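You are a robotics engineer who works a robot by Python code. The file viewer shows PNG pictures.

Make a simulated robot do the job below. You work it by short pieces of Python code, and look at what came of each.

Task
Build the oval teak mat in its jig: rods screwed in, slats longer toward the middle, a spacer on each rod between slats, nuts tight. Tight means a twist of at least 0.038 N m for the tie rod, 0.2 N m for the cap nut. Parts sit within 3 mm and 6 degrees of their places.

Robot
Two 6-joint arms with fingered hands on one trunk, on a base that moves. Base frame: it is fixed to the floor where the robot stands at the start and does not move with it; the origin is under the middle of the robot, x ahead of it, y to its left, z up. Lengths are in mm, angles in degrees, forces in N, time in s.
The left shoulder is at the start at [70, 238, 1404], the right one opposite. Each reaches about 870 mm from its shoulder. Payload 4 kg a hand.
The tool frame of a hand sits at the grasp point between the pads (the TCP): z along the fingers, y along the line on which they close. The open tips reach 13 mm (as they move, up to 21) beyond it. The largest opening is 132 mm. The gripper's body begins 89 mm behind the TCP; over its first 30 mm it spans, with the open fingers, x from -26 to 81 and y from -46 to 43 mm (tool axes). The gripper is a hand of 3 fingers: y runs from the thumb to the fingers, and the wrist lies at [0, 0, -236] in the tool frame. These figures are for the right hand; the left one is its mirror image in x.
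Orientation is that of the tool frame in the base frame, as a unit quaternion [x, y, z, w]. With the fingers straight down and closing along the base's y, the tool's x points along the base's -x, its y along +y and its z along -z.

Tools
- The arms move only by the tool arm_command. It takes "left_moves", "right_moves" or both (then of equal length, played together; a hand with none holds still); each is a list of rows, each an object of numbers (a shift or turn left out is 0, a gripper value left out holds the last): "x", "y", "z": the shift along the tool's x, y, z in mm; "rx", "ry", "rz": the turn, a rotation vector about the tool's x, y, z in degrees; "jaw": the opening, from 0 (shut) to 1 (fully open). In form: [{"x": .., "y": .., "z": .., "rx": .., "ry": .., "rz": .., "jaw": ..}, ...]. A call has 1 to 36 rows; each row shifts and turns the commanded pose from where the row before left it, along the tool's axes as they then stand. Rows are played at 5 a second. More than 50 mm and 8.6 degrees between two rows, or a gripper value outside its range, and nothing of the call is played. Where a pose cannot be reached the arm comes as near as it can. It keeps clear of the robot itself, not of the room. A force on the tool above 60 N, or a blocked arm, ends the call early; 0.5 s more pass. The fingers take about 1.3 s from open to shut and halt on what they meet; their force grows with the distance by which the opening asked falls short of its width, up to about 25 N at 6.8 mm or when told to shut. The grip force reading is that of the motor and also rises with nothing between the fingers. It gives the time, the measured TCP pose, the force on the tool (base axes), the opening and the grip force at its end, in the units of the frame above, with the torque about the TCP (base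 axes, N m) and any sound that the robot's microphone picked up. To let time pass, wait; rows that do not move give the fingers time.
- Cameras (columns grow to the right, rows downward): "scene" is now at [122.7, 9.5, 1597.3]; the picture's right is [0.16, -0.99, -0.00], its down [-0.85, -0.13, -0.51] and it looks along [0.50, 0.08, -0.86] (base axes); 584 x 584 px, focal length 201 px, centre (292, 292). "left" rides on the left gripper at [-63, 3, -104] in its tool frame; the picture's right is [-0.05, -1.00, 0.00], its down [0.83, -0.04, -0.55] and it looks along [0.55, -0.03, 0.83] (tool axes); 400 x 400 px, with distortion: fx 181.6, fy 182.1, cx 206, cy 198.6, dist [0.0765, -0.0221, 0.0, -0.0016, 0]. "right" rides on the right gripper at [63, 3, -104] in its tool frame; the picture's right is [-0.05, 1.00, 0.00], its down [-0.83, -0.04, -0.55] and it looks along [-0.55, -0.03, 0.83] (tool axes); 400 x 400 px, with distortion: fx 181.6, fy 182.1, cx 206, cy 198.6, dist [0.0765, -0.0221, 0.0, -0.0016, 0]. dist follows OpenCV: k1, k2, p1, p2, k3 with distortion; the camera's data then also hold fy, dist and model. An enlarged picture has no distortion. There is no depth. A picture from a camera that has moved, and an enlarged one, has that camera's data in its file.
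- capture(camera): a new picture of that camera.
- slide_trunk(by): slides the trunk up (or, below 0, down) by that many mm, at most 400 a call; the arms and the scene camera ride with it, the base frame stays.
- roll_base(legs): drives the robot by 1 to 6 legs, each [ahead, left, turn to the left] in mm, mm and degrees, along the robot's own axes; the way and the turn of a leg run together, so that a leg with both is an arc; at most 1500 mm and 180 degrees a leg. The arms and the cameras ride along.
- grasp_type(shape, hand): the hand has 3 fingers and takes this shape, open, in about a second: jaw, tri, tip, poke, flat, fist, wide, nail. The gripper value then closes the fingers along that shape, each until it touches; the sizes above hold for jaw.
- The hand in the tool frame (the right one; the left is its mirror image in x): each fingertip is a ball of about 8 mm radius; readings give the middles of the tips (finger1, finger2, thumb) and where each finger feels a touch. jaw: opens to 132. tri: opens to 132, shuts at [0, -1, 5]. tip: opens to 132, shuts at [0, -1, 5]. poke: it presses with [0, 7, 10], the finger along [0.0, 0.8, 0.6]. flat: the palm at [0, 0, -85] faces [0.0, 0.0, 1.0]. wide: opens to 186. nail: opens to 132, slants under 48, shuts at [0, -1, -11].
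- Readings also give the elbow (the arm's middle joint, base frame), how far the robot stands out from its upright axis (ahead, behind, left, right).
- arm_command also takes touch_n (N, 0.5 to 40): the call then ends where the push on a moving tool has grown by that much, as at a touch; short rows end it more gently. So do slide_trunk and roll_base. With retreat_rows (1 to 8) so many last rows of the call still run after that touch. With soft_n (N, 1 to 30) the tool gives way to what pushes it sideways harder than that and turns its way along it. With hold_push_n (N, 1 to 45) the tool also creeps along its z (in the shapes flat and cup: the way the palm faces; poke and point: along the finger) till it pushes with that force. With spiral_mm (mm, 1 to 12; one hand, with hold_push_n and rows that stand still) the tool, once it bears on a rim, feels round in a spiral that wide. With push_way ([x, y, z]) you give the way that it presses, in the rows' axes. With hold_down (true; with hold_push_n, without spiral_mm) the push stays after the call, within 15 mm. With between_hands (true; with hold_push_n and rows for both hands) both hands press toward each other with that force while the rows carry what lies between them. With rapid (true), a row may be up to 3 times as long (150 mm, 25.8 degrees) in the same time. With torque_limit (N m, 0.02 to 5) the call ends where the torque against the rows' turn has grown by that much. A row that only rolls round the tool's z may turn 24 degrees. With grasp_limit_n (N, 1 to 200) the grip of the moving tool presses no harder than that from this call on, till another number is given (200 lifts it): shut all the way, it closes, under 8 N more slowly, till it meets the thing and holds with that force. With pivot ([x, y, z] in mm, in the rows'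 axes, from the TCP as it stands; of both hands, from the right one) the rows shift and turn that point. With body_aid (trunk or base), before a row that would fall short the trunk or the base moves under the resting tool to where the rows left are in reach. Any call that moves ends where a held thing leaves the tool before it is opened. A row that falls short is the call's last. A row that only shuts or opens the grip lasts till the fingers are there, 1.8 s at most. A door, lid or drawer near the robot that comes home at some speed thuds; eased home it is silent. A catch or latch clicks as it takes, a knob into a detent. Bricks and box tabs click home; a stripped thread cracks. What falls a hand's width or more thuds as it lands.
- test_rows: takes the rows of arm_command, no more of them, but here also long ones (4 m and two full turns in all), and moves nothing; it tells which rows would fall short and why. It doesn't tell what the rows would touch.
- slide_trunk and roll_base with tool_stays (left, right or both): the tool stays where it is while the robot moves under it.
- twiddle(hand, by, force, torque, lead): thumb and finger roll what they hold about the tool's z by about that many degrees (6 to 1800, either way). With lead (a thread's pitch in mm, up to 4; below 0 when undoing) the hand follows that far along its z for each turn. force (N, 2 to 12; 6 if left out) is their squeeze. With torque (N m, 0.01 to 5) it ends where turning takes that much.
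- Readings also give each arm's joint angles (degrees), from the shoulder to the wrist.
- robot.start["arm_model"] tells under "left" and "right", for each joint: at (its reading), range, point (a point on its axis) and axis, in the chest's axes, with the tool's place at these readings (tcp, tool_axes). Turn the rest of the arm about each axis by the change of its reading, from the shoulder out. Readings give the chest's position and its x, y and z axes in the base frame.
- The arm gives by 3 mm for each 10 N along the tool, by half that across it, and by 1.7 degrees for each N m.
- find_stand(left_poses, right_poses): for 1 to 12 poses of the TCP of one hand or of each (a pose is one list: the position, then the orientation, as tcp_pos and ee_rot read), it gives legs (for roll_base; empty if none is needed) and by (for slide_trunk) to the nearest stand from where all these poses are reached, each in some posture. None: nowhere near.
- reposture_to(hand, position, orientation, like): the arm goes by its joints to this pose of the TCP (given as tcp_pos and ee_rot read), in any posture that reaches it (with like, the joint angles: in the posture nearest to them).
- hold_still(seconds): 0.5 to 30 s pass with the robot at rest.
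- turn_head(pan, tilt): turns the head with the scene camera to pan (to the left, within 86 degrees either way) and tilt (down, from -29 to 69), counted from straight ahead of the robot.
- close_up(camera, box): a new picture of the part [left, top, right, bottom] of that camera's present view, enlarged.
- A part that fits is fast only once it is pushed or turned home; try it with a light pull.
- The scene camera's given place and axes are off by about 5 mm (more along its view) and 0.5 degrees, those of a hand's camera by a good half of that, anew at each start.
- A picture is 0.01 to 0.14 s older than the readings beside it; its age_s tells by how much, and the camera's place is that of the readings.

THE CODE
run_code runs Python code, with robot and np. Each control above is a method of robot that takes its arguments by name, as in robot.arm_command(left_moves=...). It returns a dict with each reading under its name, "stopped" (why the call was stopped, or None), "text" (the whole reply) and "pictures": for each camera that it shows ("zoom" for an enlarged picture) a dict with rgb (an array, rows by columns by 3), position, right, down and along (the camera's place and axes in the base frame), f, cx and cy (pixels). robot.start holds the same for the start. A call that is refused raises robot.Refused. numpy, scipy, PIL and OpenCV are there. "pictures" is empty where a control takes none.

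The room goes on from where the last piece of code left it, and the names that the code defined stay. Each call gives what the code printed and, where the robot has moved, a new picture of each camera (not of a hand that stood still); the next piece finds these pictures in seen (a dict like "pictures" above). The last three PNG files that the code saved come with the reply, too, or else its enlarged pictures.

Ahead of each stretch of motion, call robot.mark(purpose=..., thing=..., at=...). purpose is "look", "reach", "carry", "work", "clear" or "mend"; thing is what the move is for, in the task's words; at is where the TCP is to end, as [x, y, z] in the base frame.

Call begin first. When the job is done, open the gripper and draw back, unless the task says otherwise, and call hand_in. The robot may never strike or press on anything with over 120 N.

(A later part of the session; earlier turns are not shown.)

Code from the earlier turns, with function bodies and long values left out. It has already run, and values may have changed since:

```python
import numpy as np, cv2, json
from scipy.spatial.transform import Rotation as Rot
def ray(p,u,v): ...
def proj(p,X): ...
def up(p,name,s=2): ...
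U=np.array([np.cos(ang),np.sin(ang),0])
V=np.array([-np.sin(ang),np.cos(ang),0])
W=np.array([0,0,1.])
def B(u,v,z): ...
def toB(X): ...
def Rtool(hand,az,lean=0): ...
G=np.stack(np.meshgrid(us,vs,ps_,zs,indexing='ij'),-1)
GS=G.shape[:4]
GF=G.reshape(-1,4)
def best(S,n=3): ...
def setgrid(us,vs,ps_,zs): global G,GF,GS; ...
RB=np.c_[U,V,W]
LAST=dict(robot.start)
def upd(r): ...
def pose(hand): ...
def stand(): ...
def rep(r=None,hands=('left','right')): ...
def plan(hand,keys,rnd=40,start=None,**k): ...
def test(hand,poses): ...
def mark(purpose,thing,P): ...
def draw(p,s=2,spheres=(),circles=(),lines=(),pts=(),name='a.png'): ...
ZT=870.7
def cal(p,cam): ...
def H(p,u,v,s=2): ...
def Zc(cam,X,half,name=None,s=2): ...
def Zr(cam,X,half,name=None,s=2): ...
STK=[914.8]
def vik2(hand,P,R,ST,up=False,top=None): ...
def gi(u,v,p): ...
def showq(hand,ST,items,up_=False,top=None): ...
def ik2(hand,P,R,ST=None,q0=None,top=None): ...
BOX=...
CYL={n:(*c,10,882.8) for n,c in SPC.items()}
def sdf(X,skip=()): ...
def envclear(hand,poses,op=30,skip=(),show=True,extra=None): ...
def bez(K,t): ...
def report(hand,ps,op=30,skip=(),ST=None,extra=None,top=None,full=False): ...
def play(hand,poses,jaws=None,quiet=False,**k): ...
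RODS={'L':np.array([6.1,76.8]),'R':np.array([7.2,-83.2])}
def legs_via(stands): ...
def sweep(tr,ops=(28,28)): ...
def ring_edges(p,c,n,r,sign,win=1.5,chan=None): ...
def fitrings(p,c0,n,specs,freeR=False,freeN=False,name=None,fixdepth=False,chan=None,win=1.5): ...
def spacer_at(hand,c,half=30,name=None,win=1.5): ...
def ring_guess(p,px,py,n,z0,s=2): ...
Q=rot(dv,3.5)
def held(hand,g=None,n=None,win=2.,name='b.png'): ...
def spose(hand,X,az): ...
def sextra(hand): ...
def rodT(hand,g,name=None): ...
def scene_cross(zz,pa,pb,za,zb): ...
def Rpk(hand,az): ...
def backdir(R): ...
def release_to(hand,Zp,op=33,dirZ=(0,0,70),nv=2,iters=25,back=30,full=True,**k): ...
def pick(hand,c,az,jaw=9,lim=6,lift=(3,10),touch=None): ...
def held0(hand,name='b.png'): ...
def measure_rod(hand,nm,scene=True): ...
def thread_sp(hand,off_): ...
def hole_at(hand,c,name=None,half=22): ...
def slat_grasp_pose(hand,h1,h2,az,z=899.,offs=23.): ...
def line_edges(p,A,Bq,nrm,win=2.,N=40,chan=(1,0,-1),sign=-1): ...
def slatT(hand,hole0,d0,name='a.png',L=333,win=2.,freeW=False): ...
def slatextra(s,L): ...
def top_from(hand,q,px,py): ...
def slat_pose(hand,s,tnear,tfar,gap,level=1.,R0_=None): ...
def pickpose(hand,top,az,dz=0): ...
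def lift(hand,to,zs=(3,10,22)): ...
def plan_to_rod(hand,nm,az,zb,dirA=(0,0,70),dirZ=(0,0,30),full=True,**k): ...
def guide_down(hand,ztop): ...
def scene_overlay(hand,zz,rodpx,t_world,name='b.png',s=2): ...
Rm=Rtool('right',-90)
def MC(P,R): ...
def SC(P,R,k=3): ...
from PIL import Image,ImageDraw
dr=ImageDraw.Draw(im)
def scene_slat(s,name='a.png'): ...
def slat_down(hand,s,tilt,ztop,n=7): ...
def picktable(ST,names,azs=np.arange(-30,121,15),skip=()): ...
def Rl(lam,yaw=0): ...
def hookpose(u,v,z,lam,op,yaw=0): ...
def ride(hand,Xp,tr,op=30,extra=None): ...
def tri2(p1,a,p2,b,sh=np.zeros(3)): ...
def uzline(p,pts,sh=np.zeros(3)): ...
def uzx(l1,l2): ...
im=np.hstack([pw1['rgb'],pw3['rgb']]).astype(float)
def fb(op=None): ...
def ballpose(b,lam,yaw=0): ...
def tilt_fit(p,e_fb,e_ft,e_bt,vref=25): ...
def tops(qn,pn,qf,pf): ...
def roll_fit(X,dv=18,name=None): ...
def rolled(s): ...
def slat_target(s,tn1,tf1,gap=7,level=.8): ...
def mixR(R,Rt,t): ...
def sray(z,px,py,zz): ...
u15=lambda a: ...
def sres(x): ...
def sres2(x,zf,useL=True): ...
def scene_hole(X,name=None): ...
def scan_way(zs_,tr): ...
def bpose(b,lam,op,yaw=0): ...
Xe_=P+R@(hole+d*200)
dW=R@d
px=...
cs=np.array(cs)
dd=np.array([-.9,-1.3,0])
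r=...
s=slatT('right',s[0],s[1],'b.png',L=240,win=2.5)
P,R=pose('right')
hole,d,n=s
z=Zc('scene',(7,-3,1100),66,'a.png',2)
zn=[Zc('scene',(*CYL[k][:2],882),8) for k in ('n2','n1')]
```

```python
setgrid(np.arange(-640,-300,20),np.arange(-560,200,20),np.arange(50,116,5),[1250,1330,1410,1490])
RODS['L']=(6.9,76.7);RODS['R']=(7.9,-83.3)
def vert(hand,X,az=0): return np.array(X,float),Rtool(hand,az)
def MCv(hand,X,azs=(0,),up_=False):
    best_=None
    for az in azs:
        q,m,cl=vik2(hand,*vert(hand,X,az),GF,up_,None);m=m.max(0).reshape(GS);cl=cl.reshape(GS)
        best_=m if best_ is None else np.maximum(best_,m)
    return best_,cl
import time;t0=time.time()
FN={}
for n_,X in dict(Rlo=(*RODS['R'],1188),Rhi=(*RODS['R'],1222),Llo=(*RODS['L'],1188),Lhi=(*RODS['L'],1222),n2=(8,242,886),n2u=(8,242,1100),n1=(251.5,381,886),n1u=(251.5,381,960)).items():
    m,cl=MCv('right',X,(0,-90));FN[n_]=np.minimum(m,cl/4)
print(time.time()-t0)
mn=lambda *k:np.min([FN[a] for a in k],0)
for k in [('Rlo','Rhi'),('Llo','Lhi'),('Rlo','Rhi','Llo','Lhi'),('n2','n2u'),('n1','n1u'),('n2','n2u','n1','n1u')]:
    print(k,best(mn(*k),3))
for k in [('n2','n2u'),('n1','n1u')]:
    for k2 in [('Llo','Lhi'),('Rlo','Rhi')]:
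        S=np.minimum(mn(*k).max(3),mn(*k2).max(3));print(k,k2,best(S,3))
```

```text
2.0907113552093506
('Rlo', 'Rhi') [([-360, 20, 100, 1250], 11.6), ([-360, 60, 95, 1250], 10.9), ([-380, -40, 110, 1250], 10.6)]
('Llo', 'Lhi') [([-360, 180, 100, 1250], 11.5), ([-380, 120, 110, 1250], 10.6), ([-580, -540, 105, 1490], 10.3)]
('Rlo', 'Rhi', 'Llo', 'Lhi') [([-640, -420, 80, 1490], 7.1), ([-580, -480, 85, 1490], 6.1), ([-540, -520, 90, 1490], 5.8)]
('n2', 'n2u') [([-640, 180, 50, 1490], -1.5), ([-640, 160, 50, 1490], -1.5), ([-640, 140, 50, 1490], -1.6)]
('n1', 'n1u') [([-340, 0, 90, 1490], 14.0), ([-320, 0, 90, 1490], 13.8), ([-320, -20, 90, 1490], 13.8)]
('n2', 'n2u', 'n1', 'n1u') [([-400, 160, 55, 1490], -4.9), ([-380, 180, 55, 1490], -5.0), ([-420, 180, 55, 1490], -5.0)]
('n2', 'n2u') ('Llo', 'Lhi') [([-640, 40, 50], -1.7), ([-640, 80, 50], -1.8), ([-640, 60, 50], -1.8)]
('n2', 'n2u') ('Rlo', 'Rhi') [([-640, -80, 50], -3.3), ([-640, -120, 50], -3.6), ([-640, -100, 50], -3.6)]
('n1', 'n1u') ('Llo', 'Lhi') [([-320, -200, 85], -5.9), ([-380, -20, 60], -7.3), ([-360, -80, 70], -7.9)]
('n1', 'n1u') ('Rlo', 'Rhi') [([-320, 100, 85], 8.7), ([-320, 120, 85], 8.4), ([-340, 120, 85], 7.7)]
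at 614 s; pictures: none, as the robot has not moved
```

```python
FM={};FC={}
for n_,X in dict(Rlo=(*RODS['R'],1188),Rhi=(*RODS['R'],1222),Llo=(*RODS['L'],1188),Lhi=(*RODS['L'],1222),n2=(8,242,886),n2m=(0,262,1000),n2u=(0,262,1100),n1=(251.5,381,886),n1u=(251.5,381,960)).items():
    FM[n_],FC[n_]=MCv('right',X,(0,-90))
for n_ in ('n2','n2m','n2u'):
    S=np.where(FM[n_]>8,FC[n_],-99);print(n_,best(S,4))
for az in range(-180,180,30): print(az,end='');envclear('right',[vert('right',(8,242,z_),az) for z_ in (886,930,1000)],38,skip=('n2',))
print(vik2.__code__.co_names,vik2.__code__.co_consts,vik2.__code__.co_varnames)
```

```text
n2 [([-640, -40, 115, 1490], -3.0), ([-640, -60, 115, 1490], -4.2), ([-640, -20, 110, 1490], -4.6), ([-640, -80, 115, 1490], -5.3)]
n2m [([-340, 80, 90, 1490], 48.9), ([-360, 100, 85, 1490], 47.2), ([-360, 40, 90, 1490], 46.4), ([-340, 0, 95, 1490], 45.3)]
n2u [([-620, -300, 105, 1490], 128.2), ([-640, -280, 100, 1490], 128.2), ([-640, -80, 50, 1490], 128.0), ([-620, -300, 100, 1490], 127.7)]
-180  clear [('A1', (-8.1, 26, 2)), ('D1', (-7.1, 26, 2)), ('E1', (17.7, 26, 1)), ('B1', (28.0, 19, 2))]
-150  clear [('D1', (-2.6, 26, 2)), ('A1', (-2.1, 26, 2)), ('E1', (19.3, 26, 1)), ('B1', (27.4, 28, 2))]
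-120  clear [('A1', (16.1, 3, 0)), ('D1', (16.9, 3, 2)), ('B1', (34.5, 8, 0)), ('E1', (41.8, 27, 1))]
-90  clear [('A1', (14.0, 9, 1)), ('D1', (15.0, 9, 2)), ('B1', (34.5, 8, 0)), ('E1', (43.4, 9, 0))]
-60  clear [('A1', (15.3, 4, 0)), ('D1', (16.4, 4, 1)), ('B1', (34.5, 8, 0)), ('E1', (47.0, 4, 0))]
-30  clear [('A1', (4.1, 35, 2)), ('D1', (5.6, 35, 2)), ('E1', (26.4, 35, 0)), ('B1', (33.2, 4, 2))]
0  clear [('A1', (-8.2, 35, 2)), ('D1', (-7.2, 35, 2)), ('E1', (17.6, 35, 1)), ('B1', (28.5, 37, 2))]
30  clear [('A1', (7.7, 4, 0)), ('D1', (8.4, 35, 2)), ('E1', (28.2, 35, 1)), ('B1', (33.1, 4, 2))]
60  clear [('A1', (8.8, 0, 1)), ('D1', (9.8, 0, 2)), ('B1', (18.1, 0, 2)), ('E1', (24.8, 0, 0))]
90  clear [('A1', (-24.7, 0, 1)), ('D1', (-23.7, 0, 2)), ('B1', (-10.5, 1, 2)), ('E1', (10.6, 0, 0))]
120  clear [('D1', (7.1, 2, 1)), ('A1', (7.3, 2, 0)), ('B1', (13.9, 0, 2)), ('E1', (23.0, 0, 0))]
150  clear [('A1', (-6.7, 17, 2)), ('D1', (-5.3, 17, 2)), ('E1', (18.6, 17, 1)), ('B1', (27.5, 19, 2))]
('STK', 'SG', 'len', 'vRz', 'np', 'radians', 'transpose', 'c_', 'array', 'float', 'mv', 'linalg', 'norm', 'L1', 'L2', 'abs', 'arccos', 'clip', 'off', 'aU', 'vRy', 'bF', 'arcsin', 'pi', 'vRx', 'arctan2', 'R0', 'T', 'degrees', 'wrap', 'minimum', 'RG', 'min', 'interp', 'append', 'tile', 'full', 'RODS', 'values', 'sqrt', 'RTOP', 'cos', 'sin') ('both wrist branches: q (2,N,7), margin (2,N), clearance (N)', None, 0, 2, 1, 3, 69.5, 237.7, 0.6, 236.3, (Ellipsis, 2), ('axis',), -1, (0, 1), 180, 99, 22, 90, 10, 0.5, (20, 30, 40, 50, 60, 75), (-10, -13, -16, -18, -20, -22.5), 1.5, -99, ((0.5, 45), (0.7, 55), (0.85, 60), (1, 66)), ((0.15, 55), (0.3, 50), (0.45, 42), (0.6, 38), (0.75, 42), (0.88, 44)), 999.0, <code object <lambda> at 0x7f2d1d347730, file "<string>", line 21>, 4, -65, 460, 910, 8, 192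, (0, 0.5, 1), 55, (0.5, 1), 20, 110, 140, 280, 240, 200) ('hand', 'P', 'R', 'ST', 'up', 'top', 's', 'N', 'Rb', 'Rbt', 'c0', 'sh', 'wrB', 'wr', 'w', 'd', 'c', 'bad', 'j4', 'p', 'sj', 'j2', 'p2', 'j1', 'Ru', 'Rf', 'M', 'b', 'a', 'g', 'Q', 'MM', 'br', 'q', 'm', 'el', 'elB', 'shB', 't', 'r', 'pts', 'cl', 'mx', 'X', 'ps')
at 614 s; pictures: none, as the robot has not moved
```

```python
AM=robot.start['arm_model']
Sref=stand();cP=toB(LAST['chest position']);print([k for k in LAST if 'chest' in k],cP,Sref)
cR=RB.T@np.array(LAST['chest axes']).T if 'chest axes' in LAST else None
print(cR,LAST['right_elbow'] if 'right_elbow' in LAST else [k for k in LAST if 'elbow' in k])
```

```text
['chest position', 'chest axes'] [-501.07 -395.31 1490.5 ] [-500.39 -397.94   85.71 1490.5 ]
[[ 0.08 -1.    0.  ]
 [ 1.    0.08  0.  ]
 [-0.    0.    1.  ]] [596.9, -310.1, 1345.0]
at 614 s; pictures: none, as the robot has not moved
```

```python
def armpts(hand,q,ST):
    """q (N,7), ST (N,4): shoulder, elbow, wrist in the bench frame"""
    M_=AM[hand];q=np.atleast_2d(q);ST=np.atleast_2d(ST);N=len(q);pts=np.tile(np.array(M_['point'],float)[None],(N,1,1));ax=np.tile(np.array(M_['axis'],float)[None],(N,1,1))
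    for j in (0,1,3,4):
        Rj=Rot.from_rotvec(ax[:,j]/np.linalg.norm(ax[:,j],axis=1,keepdims=True)*np.radians(q[:,j]-M_['at'][j])[:,None]).as_matrix();o=pts[:,j:j+1].copy()
        pts[:,j+1:]=o+np.einsum('nij,nkj->nki',Rj,pts[:,j+1:]-o);ax[:,j+1:]=np.einsum('nij,nkj->nki',Rj,ax[:,j+1:])
    Rb=Rot.from_euler('z',ST[:,2:3],degrees=True).as_matrix();c0=np.c_[ST[:,:2],ST[:,3]]+Rb@np.array([2.5,.9,0])
    return c0[:,None]+np.einsum('nij,nkj->nki',Rb,pts[:,[1,3,5]])
def armclear(hand,q,ST):
    A_=armpts(hand,q,ST);sh,el,wr=A_[:,0],A_[:,1],A_[:,2]
    S=[(sh+(el-sh)*t,r_) for t,r_ in ((.5,45),(.7,55),(.85,60),(1,66))]+[(el+(wr-el)*t,r_) for t,r_ in ((.15,55),(.3,50),(.45,42),(.6,38),(.75,42),(.88,44),(1,50))]
    return np.min([np.min(list(sdf(X).values()),0)-r_ for X,r_ in S],0)
A_=armpts('right',LAST['right_joint angles'],stand())[0];P,R=pose('right');print(A_,toB(LAST['right_elbow']),P-R[:,2]*236)
def MC2(hand,X,az):
    st=STK[0];STK[0]=880.
    q,m,cl=vik2(hand,*vert(hand,X,az),GF,False,None);STK[0]=st
    b=m.argmax(0);qq=q[b,np.arange(len(b))];m=m.max(0);ok=m>0;c2=np.full(len(m),-99.);c2[ok]=armclear(hand,qq[ok],GF[ok]);return m.reshape(GS),np.minimum(cl,c2).reshape(GS)
setgrid(np.arange(-640,-300,20),np.arange(-560,260,20),np.arange(45,116,5),[1330,1410,1490])
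FN={}
for n_,X in dict(Rlo=(*RODS['R'],1188),Rhi=(*RODS['R'],1222),Llo=(*RODS['L'],1188),Lhi=(*RODS['L'],1222),n2=(8,242,886),n2m=(0,255,1000),n2u=(0,255,1100),n1=(251.5,381,886),n1u=(251.5,381,960)).items():
    m,cl=MC2('right',X,-80 if n_[:2]!='n1' else 0);FN[n_]=np.minimum(m,cl/2.5)
for k in [('Rlo','Rhi'),('Llo','Lhi'),('Rlo','Rhi','Llo','Lhi'),('n2','n2m','n2u'),('n1','n1u'),('n2','n2m','n2u','n1','n1u')]:
    print(k,best(mn(*k),4))
for k in [('n2','n2m','n2u'),('n1','n1u')]:
    for k2 in [('Llo','Lhi'),('Rlo','Rhi')]:
        S=np.minimum(mn(*k).max(3),mn(*k2).max(3));print(k,k2,best(S,3))
```

```text
[[-260.31 -347.03 1491.3 ]
 [  26.76 -325.69 1347.26]
 [  -6.18  -15.58 1403.55]] [  27.45 -323.87 1345.  ] [  -3.39  -13.88 1400.24]
('Rlo', 'Rhi') [([-640, -560, 75, 1490], 8.7), ([-580, -460, 45, 1490], 8.6), ([-560, -500, 50, 1490], 8.6), ([-500, -560, 55, 1490], 8.5)]
('Llo', 'Lhi') [([-580, -540, 105, 1490], 10.3), ([-640, -480, 100, 1490], 9.9), ([-620, -480, 100, 1490], 9.3), ([-620, -500, 100, 1490], 9.2)]
('Rlo', 'Rhi', 'Llo', 'Lhi') [([-640, -420, 80, 1490], 7.1), ([-580, -480, 85, 1490], 6.1), ([-540, -520, 90, 1490], 5.8), ([-560, -520, 90, 1490], 5.6)]
('n2', 'n2m', 'n2u') [([-640, 240, 50, 1490], 8.0), ([-640, 220, 50, 1490], 7.9), ([-640, 200, 50, 1490], 7.8), ([-620, 240, 50, 1490], 7.2)]
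('n1', 'n1u') [([-340, 20, 85, 1490], 17.4), ([-320, -20, 90, 1490], 16.4), ([-340, 40, 85, 1490], 15.9), ([-360, 40, 85, 1490], 15.7)]
('n2', 'n2m', 'n2u', 'n1', 'n1u') [([-420, 220, 50, 1490], 1.5), ([-420, 240, 50, 1490], 1.4), ([-400, 240, 50, 1490], 1.0), ([-420, 220, 55, 1490], -0.7)]
('n2', 'n2m', 'n2u') ('Llo', 'Lhi') [([-620, 0, 55], 4.1), ([-640, 60, 50], 3.9), ([-580, -60, 60], 3.2)]
('n2', 'n2m', 'n2u') ('Rlo', 'Rhi') [([-560, -80, 45], 1.0), ([-540, -120, 50], 0.9), ([-580, -60, 45], 0.3)]
('n1', 'n1u') ('Llo', 'Lhi') [([-320, 100, 50], -39.6), ([-320, 120, 45], -39.6), ([-320, 60, 45], -39.6)]
('n1', 'n1u') ('Rlo', 'Rhi') [([-340, 60, 95], 2.8), ([-340, 20, 100], 2.0), ([-400, 20, 105], 1.2)]
at 614 s; pictures: none, as the robot has not moved
```

```python
setgrid(np.arange(-700,-320,20),np.arange(-400,700,20),np.arange(-20,96,5),[1370,1490])
FN={};FM={};FC={}
for n_,X in dict(Rlo=(*RODS['R'],1188),Rhi=(*RODS['R'],1222),Llo=(*RODS['L'],1188),Lhi=(*RODS['L'],1222),n2=(8,242,886),n2m=(0,255,1000),n2u=(0,255,1100),n1=(251.5,381,886),n1u=(251.5,381,960)).items():
    m,cl=MC2('right',X,-80 if n_[:2]=='n2' else -20);FN[n_]=np.minimum(m,cl/2.);FM[n_]=m;FC[n_]=cl
for k in [('Rlo','Rhi'),('Llo','Lhi'),('Rlo','Rhi','Llo','Lhi'),('n2','n2m','n2u'),('n1','n1u'),('n2','n2m','n2u','n1','n1u')]:
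    print(k,best(mn(*k),4))
for k in [('n2','n2m','n2u'),('n1','n1u')]:
    for k2 in [('Llo','Lhi'),('Rlo','Rhi'),('Rlo','Rhi','Llo','Lhi')]:
        S=np.minimum(mn(*k).max(3),mn(*k2).max(3));print(k,k2,best(S,3))
```

```text
('Rlo', 'Rhi') [([-440, 640, 0, 1490], 10.3), ([-660, 440, 20, 1490], 10.3), ([-520, 580, 5, 1490], 10.2), ([-500, 600, 5, 1490], 10.1)]
('Llo', 'Lhi') [([-660, 600, 20, 1490], 10.2), ([-700, 540, 25, 1490], 9.9), ([-600, 660, 15, 1490], 9.8), ([-640, 620, 15, 1490], 9.7)]
('Rlo', 'Rhi', 'Llo', 'Lhi') [([-680, -360, 75, 1490], 7.4), ([-620, 500, 20, 1490], 7.2), ([-580, 540, 15, 1490], 7.1), ([-480, 580, 5, 1490], 7.0)]
('n2', 'n2m', 'n2u') [([-400, 680, 0, 1490], 13.6), ([-520, 660, 10, 1490], 13.5), ([-500, 640, 10, 1490], 13.5), ([-560, 620, 15, 1490], 13.5)]
('n1', 'n1u') [([-420, 420, 45, 1490], 20.2), ([-420, 380, 50, 1490], 20.2), ([-420, 440, 45, 1490], 20.2), ([-420, 400, 45, 1490], 19.3)]
('n2', 'n2m', 'n2u', 'n1', 'n1u') [([-340, 560, 5, 1490], 7.9), ([-360, 540, 10, 1490], 7.2), ([-340, 580, 5, 1490], 6.9), ([-440, 460, 20, 1370], 6.6)]
('n2', 'n2m', 'n2u') ('Llo', 'Lhi') [([-540, 680, 10], 8.2), ([-540, 660, 10], 7.9), ([-540, 640, 10], 7.7)]
('n2', 'n2m', 'n2u') ('Rlo', 'Rhi') [([-360, 680, -5], 9.1), ([-400, 660, 0], 7.9), ([-460, 640, 5], 7.9)]
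('n2', 'n2m', 'n2u') ('Rlo', 'Rhi', 'Llo', 'Lhi') [([-660, 460, 25], 6.4), ([-660, 440, 25], 5.8), ([-620, 500, 20], 5.8)]
('n1', 'n1u') ('Llo', 'Lhi') [([-380, 480, 0], 4.5), ([-360, 560, -5], 4.2), ([-360, 540, -5], 3.9)]
('n1', 'n1u') ('Rlo', 'Rhi') [([-360, 680, -5], 10.0), ([-360, 660, -5], 8.8), ([-340, 680, -5], 7.7)]
('n1', 'n1u') ('Rlo', 'Rhi', 'Llo', 'Lhi') [([-360, 560, -5], 2.2), ([-380, 620, -5], 2.0), ([-340, 620, -10], 2.0)]
at 614 s; pictures: none, as the robot has not moved
```

```python
p=cal(robot.capture(camera='scene')['pictures']['scene'],'scene')
z=cal(robot.close_up(camera='scene',box=[150,80,470,400])['pictures']['zoom'],'scene')
us=np.arange(-1500,701,2.5);vs=np.arange(2200,-101,-2.5)
U,V=np.meshgrid(us,vs);X=np.c_[U.ravel(),V.ravel(),np.zeros(U.size)];Xb=X@RB.T+B(0,0,0)
Q=proj(z,Xb);import cv2
im=cv2.remap(z['rgb'],Q[:,0].reshape(U.shape).astype(np.float32),Q[:,1].reshape(U.shape).astype(np.float32),cv2.INTER_LINEAR)
im=Image.fromarray(im);dr=ImageDraw.Draw(im);px=lambda u,v:((u+1500)/2.5,(2200-v)/2.5)
for u in range(-1400,701,200): dr.line([px(u,2200),px(u,-100)],fill='cyan');dr.text(px(u,2190),str(u),fill='red')
for v in range(0,2201,200): dr.line([px(-1500,v),px(700,v)],fill='cyan');dr.text(px(-1495,v),str(v),fill='red')
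im.save('a.png');up(z,'b.png',2)
print({k:v for k,v in LAST.items() if 'stands' in k or 'out' in k})
```

```text
Traceback (most recent call last):
  File "code331", line 4, in <module>
    U,V=np.meshgrid(us,vs);X=np.c_[U.ravel(),V.ravel(),np.zeros(U.size)];Xb=X@RB.T+B(0,0,0)
                                                                                   ~^^^^^^^
  File "code7", line 6, in B
    def B(u,v,z): return O+u*U+v*V+z*W
                         ~^~~~
ValueError: operands could not be broadcast together with shapes (3,) (921,881)
at 614 s; pictures: 1815_zoom.png
```

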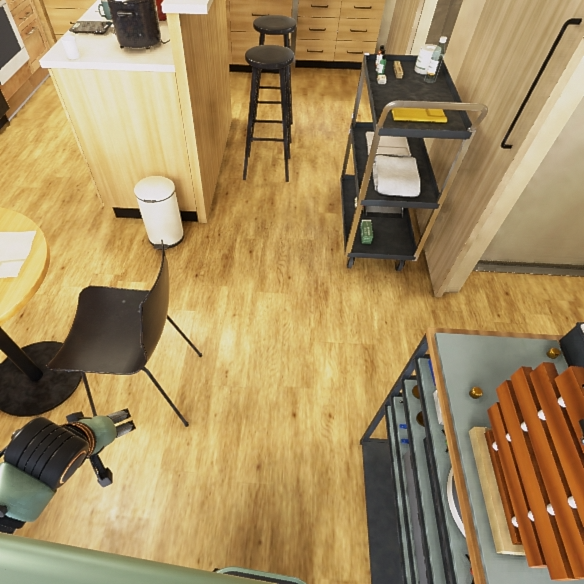

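```python
U=RB[:,0].copy();V=RB[:,1].copy();print(U,V,toB(B(10,20,30)),pose('right')[0],stand())
UU,VV=np.meshgrid(us,vs);Xb=np.c_[UU.ravel(),VV.ravel(),np.zeros(UU.size)]@RB.T+B(0,0,0)
Q=proj(z,Xb);import cv2
im=cv2.remap(z['rgb'],Q[:,0].reshape(UU.shape).astype(np.float32),Q[:,1].reshape(UU.shape).astype(np.float32),cv2.INTER_LINEAR)
im=Image.fromarray(im);dr=ImageDraw.Draw(im);pxy=lambda u,v:((u+1500)/2.5,(2200-v)/2.5)
for u_ in range(-1400,701,200): dr.line([pxy(u_,2200),pxy(u_,-100)],fill='cyan');dr.text(pxy(u_,2190),str(u_),fill='red')
for v_ in range(0,2201,200): dr.line([pxy(-1500,v_),pxy(700,v_)],fill='cyan');dr.text(pxy(-1495,v_),str(v_),fill='red')
im.save('a.png')
print({k:v for k,v in LAST.items() if 'stands' in k or 'out' in k})
```

```text
[0.93 0.37 0.  ] [-0.37  0.93  0.  ] [10. 20. 30.] [   4.42  -10.26 1164.4 ] [-500.39 -397.94   85.71 1490.5 ]
{'stands out': [511.0, 259.0, 456.0, 597.0], "left joints allow a turn about the tool's z of": [130.0, -200.0], "right joints allow a turn about the tool's z of": [70.0, -270.0]}
at 614 s; pictures: a.png
```

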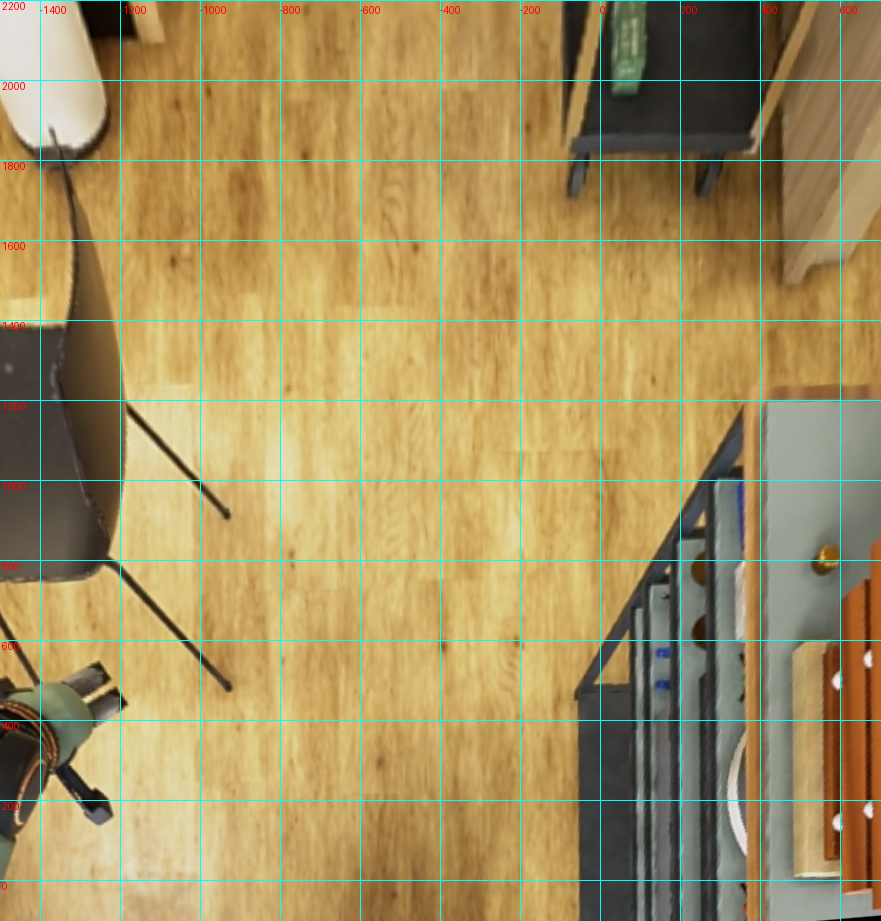

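```python
setgrid(np.arange(-600,-300,15),np.arange(440,900,15),np.arange(-30,30,2.5),[1400,1445,1490])
FN={};FM={};FC={}
for n_,X in dict(Rlo=(*RODS['R'],1188),Rhi=(*RODS['R'],1222),Llo=(*RODS['L'],1188),Lhi=(*RODS['L'],1222),n2=(8,242,886),n2m=(0,255,1000),n2u=(0,255,1100),n1=(251.5,381,886),n1u=(251.5,381,960)).items():
    m,cl=MC2('right',X,-80 if n_[:2]=='n2' else -20);FN[n_]=np.minimum(m,cl/2.);FM[n_]=m;FC[n_]=cl
N2=('n2','n2m','n2u');N1=('n1','n1u');RR=('Rlo','Rhi');LL=('Llo','Lhi')
for k in [RR,LL,N2+RR,N2+LL,N1+RR,N1+LL,N2+N1+RR,N2+N1+LL,N2+RR+LL,N1+N2+RR+LL]:
    print(k,best(mn(*k),3))
i=gi(-360,680,-5);print(G[i][0],{k:(FM[k][i].round(),FC[k][i].round()) for k in FM})
```

```text
('Rlo', 'Rhi') [([-420, 650, -2, 1490], 10.4), ([-510, 590, 5, 1490], 10.3), ([-465, 620, 2, 1490], 10.3)]
('Llo', 'Lhi') [([-525, 740, 7, 1490], 10.7), ([-465, 785, 2, 1490], 10.6), ([-435, 800, 0, 1490], 10.3)]
('n2', 'n2m', 'n2u', 'Rlo', 'Rhi') [([-345, 695, -5, 1490], 9.4), ([-360, 680, -5, 1490], 9.1), ([-375, 680, -2, 1490], 9.0)]
('n2', 'n2m', 'n2u', 'Llo', 'Lhi') [([-435, 800, 0, 1490], 10.3), ([-435, 800, -2, 1490], 10.1), ([-405, 815, -2, 1490], 9.9)]
('n1', 'n1u', 'Rlo', 'Rhi') [([-330, 710, -2, 1445], 6.1), ([-345, 710, 0, 1445], 5.4), ([-345, 710, -2, 1400], 5.1)]
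('n1', 'n1u', 'Llo', 'Lhi') [([-315, 890, 0, 1400], 3.9), ([-330, 845, -2, 1400], 1.7), ([-330, 800, -5, 1400], 1.5)]
('n2', 'n2m', 'n2u', 'n1', 'n1u', 'Rlo', 'Rhi') [([-330, 665, -5, 1445], 4.2), ([-330, 680, -5, 1445], 4.2), ([-360, 695, -5, 1400], 3.3)]
('n2', 'n2m', 'n2u', 'n1', 'n1u', 'Llo', 'Lhi') [([-360, 710, -5, 1400], 0.9), ([-330, 740, -7, 1400], 0.2), ([-315, 710, -10, 1445], -10.5)]
('n2', 'n2m', 'n2u', 'Rlo', 'Rhi', 'Llo', 'Lhi') [([-600, 530, 17, 1490], 5.9), ([-525, 590, 10, 1490], 5.2), ([-555, 575, 12, 1490], 5.2)]
('n1', 'n1u', 'n2', 'n2m', 'n2u', 'Rlo', 'Rhi', 'Llo', 'Lhi') [([-315, 710, -10, 1445], -10.5), ([-315, 695, -10, 1445], -10.5), ([-315, 680, -10, 1445], -10.5)]
[-360.  680.   -5. 1400.] {'Rlo': (array([ 4.,  9., 10.]), array([38., 38., 38.])), 'Rhi': (array([ 0.,  5., 10.]), array([38., 38., 38.])), 'Llo': (array([-2., -2.,  1.]), array([-99., -99.,  38.])), 'Lhi': (array([ 1., -2., -1.]), array([ 38., -99., -99.])), 'n2': (array([22., 26., 28.]), array([27., 27., 27.])), 'n2m': (array([10., 14., 18.]), array([38., 38., 38.])), 'n2u': (array([3., 6., 9.]), array([38., 38., 38.])), 'n1': (array([  4., -99., -99.]), array([ 38., -99., -99.])), 'n1u': (array([17., 11., -3.]), array([ 38.,  38., -99.]))}
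at 614 s; pictures: none, as the robot has not moved
```

```python
P,R=pose('right');S0=stand()
Xp=(np.array([34,-10,1229.]),Rm)
ps=[(P,R),(P+W*6,R),(P+W*22+np.array([.5,0,0]),R),(P+W*42+np.array([8,0,0]),mixR(R,Rm,.4)),(P+W*58+np.array([22,0,0]),mixR(R,Rm,.8)),Xp]
report('right',ps[1:],32,full=True);test('right',ps)
for SN1 in [(-420,420,45),(-430,440,42),(-410,400,48)]:
    ST=np.r_[SN1,S0[3]];print(SN1);showq('right',ST,{'pre':vert('right',(250,381,935),0),'g':vert('right',(251.5,381,887),0),'g-20':vert('right',(251.5,381,887),-20)})
SN1=np.array([-420,420,45,S0[3]]);L_,tr=legs_via([SN1[:3]]);print(L_)
st=STK[0];STK[0]=880.;Xe=ride('right',Xp,tr,32);STK[0]=st
q_=ik2('right',*Xp)[0];print(armclear('right',np.tile(q_,(len(tr),1)),np.c_[tr,np.full(len(tr),S0[3])]).round());sweep(tr)
for az in (-45,-30,-15,0,15,30): print(az,end='');envclear('right',[vert('right',(251.5,381,z_),az) for z_ in (887,930)],40,skip=('n1',))
```

```text
[[   4  -10 1170    5   63  107   63 -102  100    9  146    4]
 [   5  -10 1186    7   65  107   66 -103  101    8  157    7]
 [  12  -10 1206    9   67  106   69 -104  101    6  171   21]
 [  26  -10 1222   10   70  104   72 -105   99    5  183   36]
 [  34  -10 1229   11   70  102   73 -105   98    5  186   42]]
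5 rows; margin 4.8 (row 4), arm 146, hand 4 (row 0), jump 4 end q [  11.   70.    0.  102.   73. -105.   98.]
every row is in reach
right fingertips at the last pose, as now bent (base frame): [[498.0, 1.0, 1223.0], [507.0, -22.0, 1223.0], [474.0, -22.0, 1225.0]]
(-420, 420, 45)
pre        [ 10  35  68  34 -82 -57] m23 (other 18) c10
g          [ 14  30  56  31 -75 -62] m20 (other 15) c23
g-20       [ 14  30  56  31 -75 -42] m20 (other 15) c23
(-430, 440, 42)
pre        [ 15  32  63  31 -82 -62] m24 (other 15) c26
g          [ 19  29  50  28 -74 -67] m17 (other 12) c45
g-20       [ 19  29  50  28 -74 -47] m17 (other 12) c45
(-410, 400, 48)
pre        [  6  37  72  37 -82 -53] m22 (other 21) c2
g          [ 10  32  61  33 -75 -58] m23 (other 17) c7
g-20       [ 10  32  61  33 -75 -38] m23 (other 17) c7
[[793.549692980999, 273.72272366557127, -40.71093497808843]]
[[  44   44 1229    5  189   38]
 [  59   96 1229    5  169   40]
 [  78  147 1229    5  145   65]
 [ 102  196 1229    5  134  110]
 [ 130  243 1229    5  138  156]
 [ 163  287 1229    5  128  177]
 [ 199  328 1229    5   89  144]
 [ 238  366 1229    5   44  108]]
[193. 169. 148. 138. 141. 146. 138. 145.]
left [[-768.0, 248.0], [-685.0, 492.0], [-560.0, 717.0], [-397.0, 916.0]]
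  clear [('wall', (648.7, 23, 7)), ('D1', (677.9, 1, 4)), ('n2', (681.5, 26, 4)), ('A1', (681.7, 1, 4))]
right [[30.0, 101.0], [75.0, 206.0], [137.0, 302.0], [216.0, 385.0]]
  clear [('C1', (-17.7, 29, 1)), ('rodL', (-2.9, 29, 1)), ('B1', (29.2, 29, 1)), ('D1', (81.2, 29, 1))]
base u range -815.0 -109.0 min u beside -759.0
-45  clear [('strip', (-15.5, 25, 0)), ('wall', (-12.9, 26, 1)), ('n2', (210.2, 35, 0)), ('A1', (242.6, 35, 1))]
-30  clear [('strip', (-9.2, 26, 0)), ('wall', (-4.6, 26, 1)), ('n2', (216.2, 35, 0)), ('A1', (246.2, 35, 1))]
-15  clear [('strip', (2.0, 26, 0)), ('wall', (5.5, 24, 1)), ('n2', (225.4, 35, 0)), ('A1', (253.6, 35, 1))]
0  clear [('strip', (15.0, 26, 0)), ('wall', (16.1, 24, 1)), ('n2', (218.8, 0, 0)), ('A1', (239.4, 1, 0))]
15  clear [('strip', (12.9, 35, 0)), ('wall', (14.9, 34, 1)), ('n2', (210.2, 0, 0)), ('A1', (225.7, 1, 0))]
30  clear [('strip', (0.6, 35, 0)), ('wall', (4.5, 34, 1)), ('n2', (206.7, 0, 0)), ('D1', (217.3, 1, 1))]
at 614 s; pictures: scene
```

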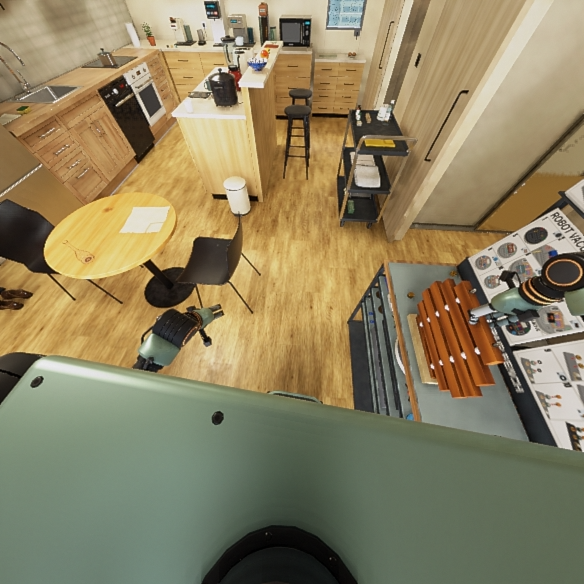

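```python
setgrid(np.arange(-500,-340,10),np.arange(300,700,15),np.arange(5,65,2.5),[1490])
r1=[MC2('right',X,3) for X in ((251.5,381,886),(250,381,940),(230,381,1100))]
M=np.min([a[0] for a in r1],0);C=np.min([a[1] for a in r1],0)
for k in (3,4,5):
    b=best(np.minimum(M,C/k),3);print(k,b)
for st_,_ in b:
    i=gi(*st_[:3]);print(G[i],[(a[0][i].round(),a[1][i].round()) for a in r1])
```

```text
3 [([-440, 450, 42, 1490], 14.5), ([-440, 390, 47, 1490], 14.5), ([-440, 420, 45, 1490], 14.4)]
4 [([-450, 315, 55, 1490], 12.9), ([-450, 345, 52, 1490], 12.8), ([-450, 375, 50, 1490], 12.8)]
5 [([-460, 300, 57, 1490], 10.3), ([-460, 330, 55, 1490], 10.3), ([-460, 360, 52, 1490], 10.3)]
[[-460.   300.    57.5 1490. ]] [(array([11.]), array([51.])), (array([21.]), array([57.])), (array([12.]), array([73.]))]
[[-460.  330.   55. 1490.]] [(array([11.]), array([51.])), (array([21.]), array([63.])), (array([12.]), array([76.]))]
[[-460.   360.    52.5 1490. ]] [(array([12.]), array([51.])), (array([21.]), array([71.])), (array([12.]), array([79.]))]
at 614 s; pictures: none, as the robot has not moved
```

```python
SN1=np.array([-445,440,43,S0[3]]);L_,tr=legs_via([SN1[:3]]);print(L_)
st=STK[0];STK[0]=880.;Xe=ride('right',Xp,tr,32);STK[0]=st
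mark('clear','slat',Xp[0]);r=play('right',ps,{0:32})
z=Zc('scene',(7,-3,1100),66,'a.png',2)
if not r['stopped'] and pose('right')[0][2]>1222:
    mark('reach','cap nut',(251,381,935));r=robot.roll_base(legs=L_);upd(r);rep(r,('right',))
```

```text
[[797.7185024754219, 320.07264088469213, -42.71093497808843]]
[[  40   42 1229    5  189   38]
 [  51   94 1229    5  170   35]
 [  67  144 1229    5  146   58]
 [  87  193 1229    5  135  101]
 [ 112  240 1229    5  139  145]
 [ 141  284 1229    5  143  189]
 [ 174  325 1229    5  112  167]
 [ 211  363 1229    5   68  134]]
stopped: None | t 617.0
right joints allow a turn about the tool's z of: [70.0, -270.0] stops so far: 1
right P [  35.08   -9.75 1228.7 ] z [ 0.  0. -1.] x [0. 1. 0.] F [ 0.48 -0.41 -0.4 ] M [ 0.02 -0.02  0.  ] open 31.8 grip 0.1 q [10.7, 71.1, 0.0, 102.7, 73.6, -104.4, 98.0]
stand [-500.39 -397.94   85.71 1490.6 ]
stopped: None | t 621.8
stops so far: 1
right P [ 208.74  370.59 1229.3 ] z [ 0.  0. -1.] x [0.68 0.74 0.  ] F [ 0.09 -0.58 -0.1 ] M [ 0.02 -0.03  0.02] open 31.8 grip 0.0 q [10.6, 71.3, 0.0, 102.7, 73.8, -104.3, 98.1]
stand [-447.34  444.38   43.01 1490.9 ]
at 622 s; pictures: scene, right, left, a.png
```

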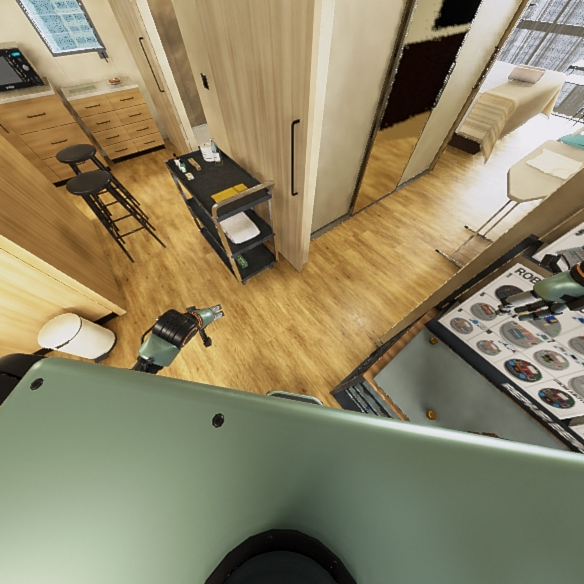

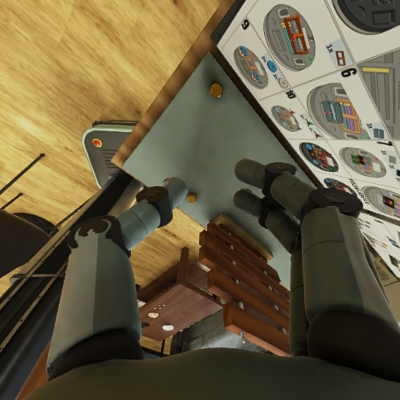

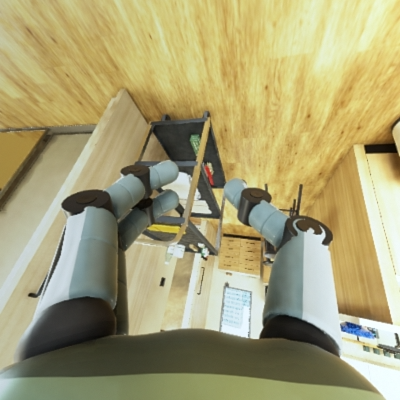

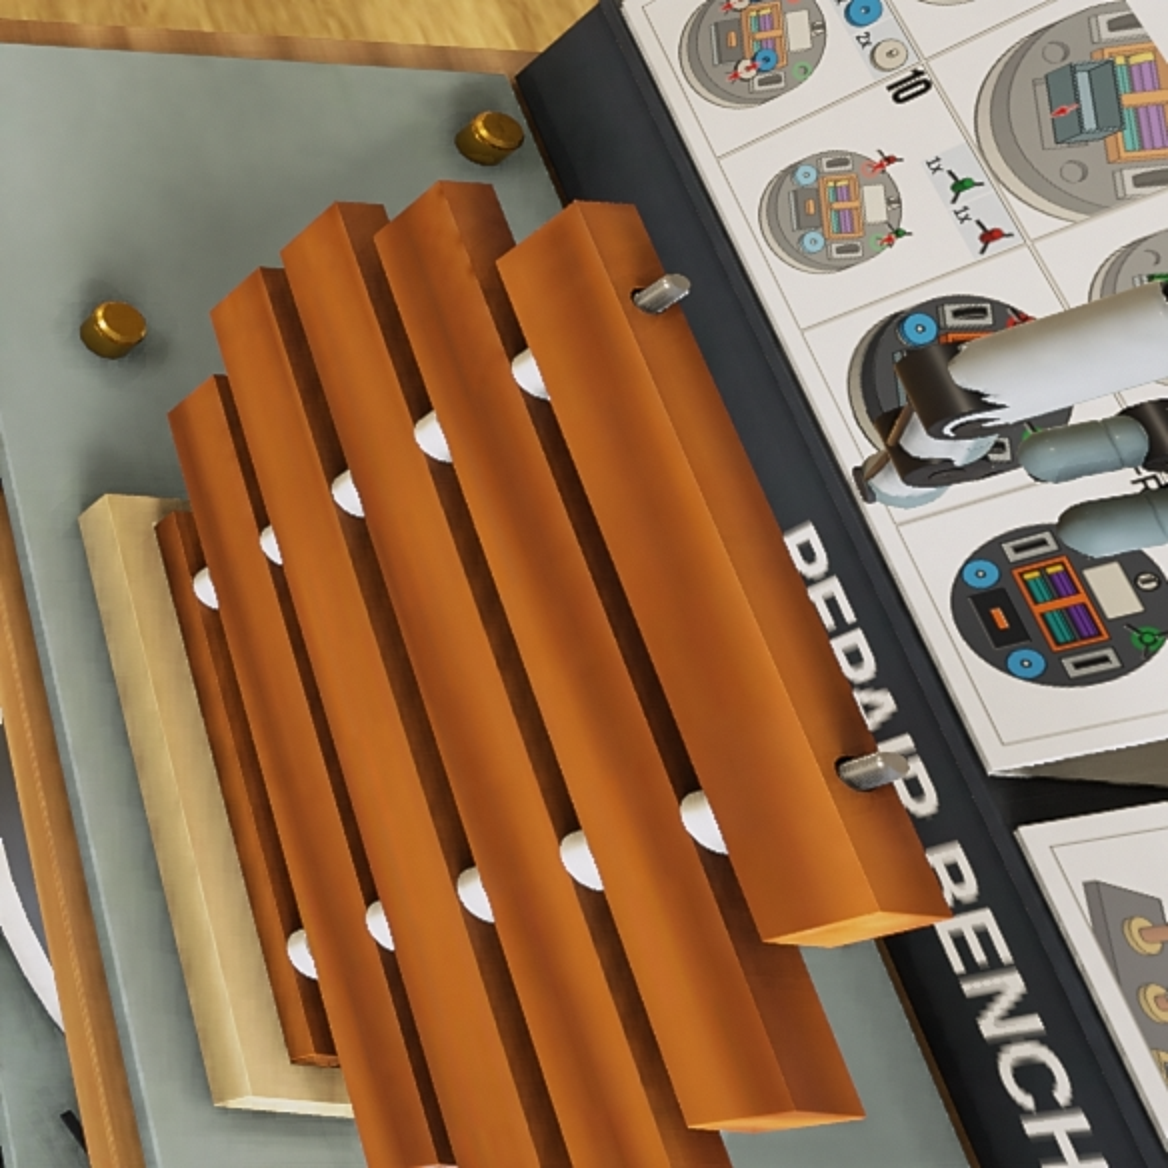

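```python
pn=Zr('right',(251.5,381,885),16,'a.png',2)
zn=Zc('scene',(251.5,381,882),8,'b.png',1)
```

```text
at 622 s; pictures: a.png, b.png
```

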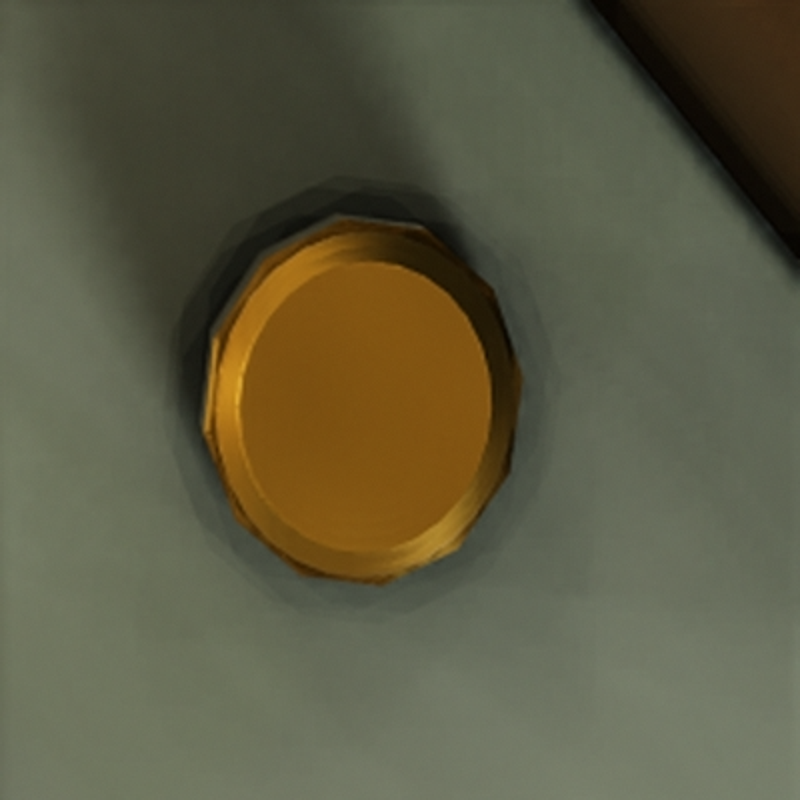

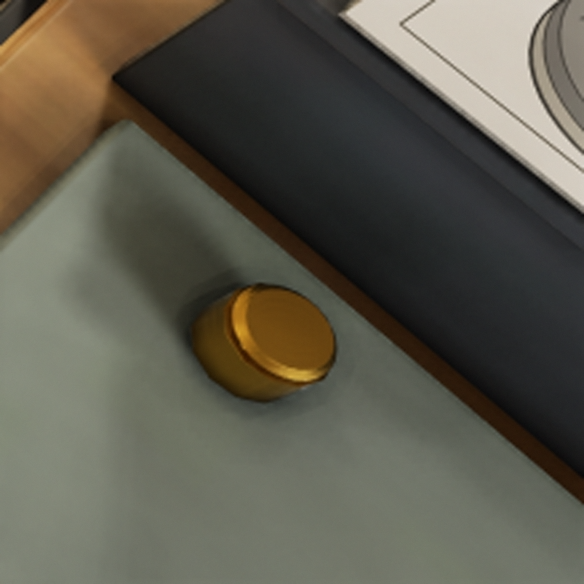

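```python
print(CYL,BOX.keys())
rep()
print(toB(pn['position']),RB.T@np.array(pn['along']),pn['f'],pn['cx'],pn['cy'],pn['rgb'].shape)
print(sray(pn,183,203.5,ZT+20), sray(zn,145.5,166,ZT+20), sray(zn,291,332,ZT+20), zn['rgb'].shape)
```

```text
{'n1': (251.5, 381, 14, 892), 'n2': (8, 242, 14, 892)} dict_keys(['jig', 'base', 'rest1', 'rest2', 'strip', 'E1', 'A1', 'D1', 'B1', 'C1'])
left P [-409.76  939.34 1048.7 ] z [ 0.26  0.47 -0.84] x [0.16 0.84 0.52] F [0.17 0.69 0.3 ] M [ 0.01  0.01 -0.01] open 32.2 grip 0.0 q [-33.0, 27.6, 0.0, 134.1, 3.0, -71.6, -35.6]
right P [ 208.74  370.59 1229.3 ] z [ 0.  0. -1.] x [0.68 0.74 0.  ] F [ 0.09 -0.58 -0.1 ] M [ 0.02 -0.03  0.02] open 31.8 grip 0.0 q [10.6, 71.3, 0.0, 102.7, 73.8, -104.3, 98.1]
stand [-447.34  444.38   43.01 1490.9 ]
[ 252.22  416.78 1331.96] [-0.39 -0.39 -0.83] 2309.9 48.8 1544.0 (400, 400, 3)
[249.69 382.67 890.7 ] [257.5  431.26 890.7 ] [248.1  383.29 890.7 ] (584, 584, 3)
at 622 s; pictures: none, as the robot has not moved
```

```python
CYL['n1']=(249.5,383,14,892)
P,R=pose('right')
for az in (-10,0,10):
    Rg=Rtool('right',az)
    Pg=np.array([249.5,383,888])-Rg[:,1]*0.5
    keys=[(Pg+np.array([-25,-5,150]),mixR(R,Rg,.95)),(Pg+np.array([-5,0,70]),Rg),(Pg+W*45,Rg)]
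    ps=plan('right',keys)
    report('right',ps,op=44,skip=('n1',))
    envclear('right',ps+[(Pg+W*20,Rg),(Pg,Rg)],op=44,skip=('n1',))
    print(Rg.round(2), ik2('right',Pg,Rg))
```

```text
20 rows; margin 5.8 (row 0), arm 30, hand 12 (row 19), jump 10 end q [ 17.  34.   0.  58.  32. -80. -54.]
  clear [('strip', (7.9, 26, 21)), ('wall', (8.7, 25, 21)), ('D1', (220.7, 35, 13)), ('n2', (226.6, 0, 21))]
[[-0.98  0.17  0.  ]
 [ 0.17  0.98 -0.  ]
 [-0.    0.   -1.  ]] (array([ 21.86,  30.05,   0.  ,  44.8 ,  29.24, -72.08, -58.92]), np.float64(13.680529652653851), np.float64(61.40920057682838))
21 rows; margin 5.8 (row 0), arm 30, hand 19 (row 20), jump 11 end q [ 17.  34.   0.  58.  32. -80. -64.]
  clear [('wall', (16.7, 25, 22)), ('strip', (17.0, 26, 22)), ('n2', (218.6, 0, 22)), ('D1', (222.5, 35, 13))]
[[-1. -0.  0.]
 [-0.  1.  0.]
 [-0.  0. -1.]] (array([ 21.88,  30.05,   0.  ,  44.76,  29.23, -72.07, -68.93]), np.float64(13.655539550637311), np.float64(61.4927274836282))
22 rows; margin 5.8 (row 0), arm 30, hand 23 (row 21), jump 11 end q [ 17.  34.   0.  58.  32. -80. -74.]
  clear [('strip', (18.8, 35, 23)), ('wall', (19.2, 9, 23)), ('n2', (212.4, 0, 23)), ('D1', (224.4, 35, 13))]
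[[-0.98 -0.17  0.  ]
 [-0.17  0.98  0.  ]
 [-0.    0.   -1.  ]] (array([ 21.91,  30.05,   0.  ,  44.72,  29.23, -72.06, -78.95]), np.float64(13.629926986980005), np.float64(61.584968621408166))
at 622 s; pictures: none, as the robot has not moved
```

```python
Rg=Rtool('right',5);Pg=np.array([249.5,383,888])-Rg[:,1]*0.5
keys=[(Pg+np.array([-25,-5,150]),mixR(R,Rg,.95)),(Pg+np.array([-5,0,70]),Rg),(Pg+W*45,Rg)]
ps=plan('right',keys);test('right',ps)
mark('reach','cap nut',Pg)
r=play('right',ps,{8:44})
pn2=Zr('right',(249.5,383,885),70,'n.png')
print(r.get('right_tips'),[k for k in r if 'right' in k])
```

```text
every row is in reach
right fingertips at the last pose, as now bent (base frame): [[522.0, 445.0, 927.0], [543.0, 455.0, 928.0], [555.0, 406.0, 929.0]]
stopped: None | t 626.7
right joints allow a turn about the tool's z of: [240.0, -100.0] stops so far: 1
right P [249.86 382.54 931.9 ] z [ 0.   -0.01 -1.  ] x [-1.   -0.09 -0.  ] F [ 0.04  0.09 -0.5 ] M [0.   0.   0.02] open 43.4 grip 0.0 q [16.7, 34.0, 0.0, 59.1, 32.7, -80.7, -68.8]
stand [-447.21  444.44   43.01 1491.6 ]
None ['right_tcp_pos', 'right_ee_rot', 'right_force', 'right_moment', 'right_opening', 'right_grasp_force', 'right_shape', 'right_fingertips', 'right_joint angles', 'right_elbow', "right joints allow a turn about the tool's z of"]
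at 627 s; pictures: scene, right, n.png
```

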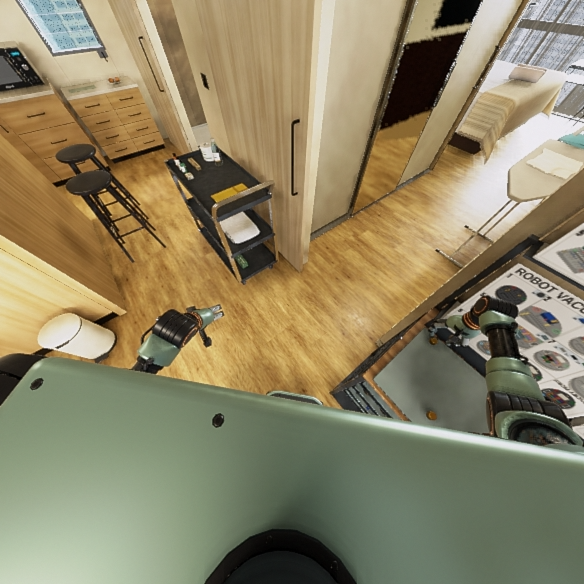

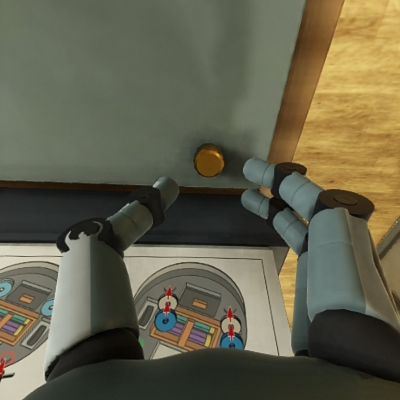

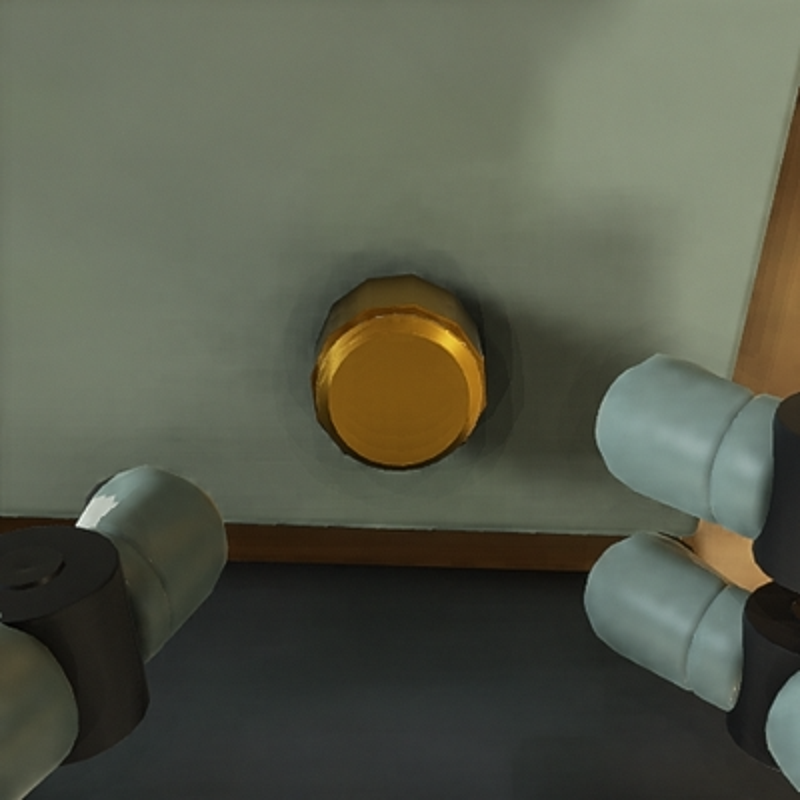

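```python
print(pn2['position'],pn2['along'])
o=np.array(pn2['position']);
def bray(p,u,v,z):
    o,d=ray(p,u,v);return o+d*(z-o[2])/d[2]
for z in (886,888,890.7,893):
    print(z,bray(pn2,199.2,198.2,z),sray(pn,183,203.5,z))
zn2=Zc('right',B(249.5,383,885),36)
pn3=Zr('right',(249.5,383,885),36)
c0=bray(pn2,199.2,198.2,890.7)
print(fitrings(pn3,c0,W,[(11,1)],freeR=True,name=None))
draw(pn3,2,circles=[(c0,W,11),(c0-W*2,W,13.9),(c0-W*20,W,13.9)],name='n.png');
```

```text
[ 484.77  401.24 1034.3 ] [ 0.51  0.22 -0.83]
886 [542.02 428.13 886.  ] [249.66 382.3  886.  ]
888 [541.25 427.77 888.  ] [249.67 382.46 888.  ]
890.7 [540.21 427.28 890.7 ] [249.69 382.67 890.7 ]
893 [539.32 426.86 893.  ] [249.7  382.85 893.  ]
(array([541.45, 427.39, 890.7 ]), array([10.9]), 0.08341178320870046, array([0., 0., 1.]))
at 627 s; pictures: n.png
```

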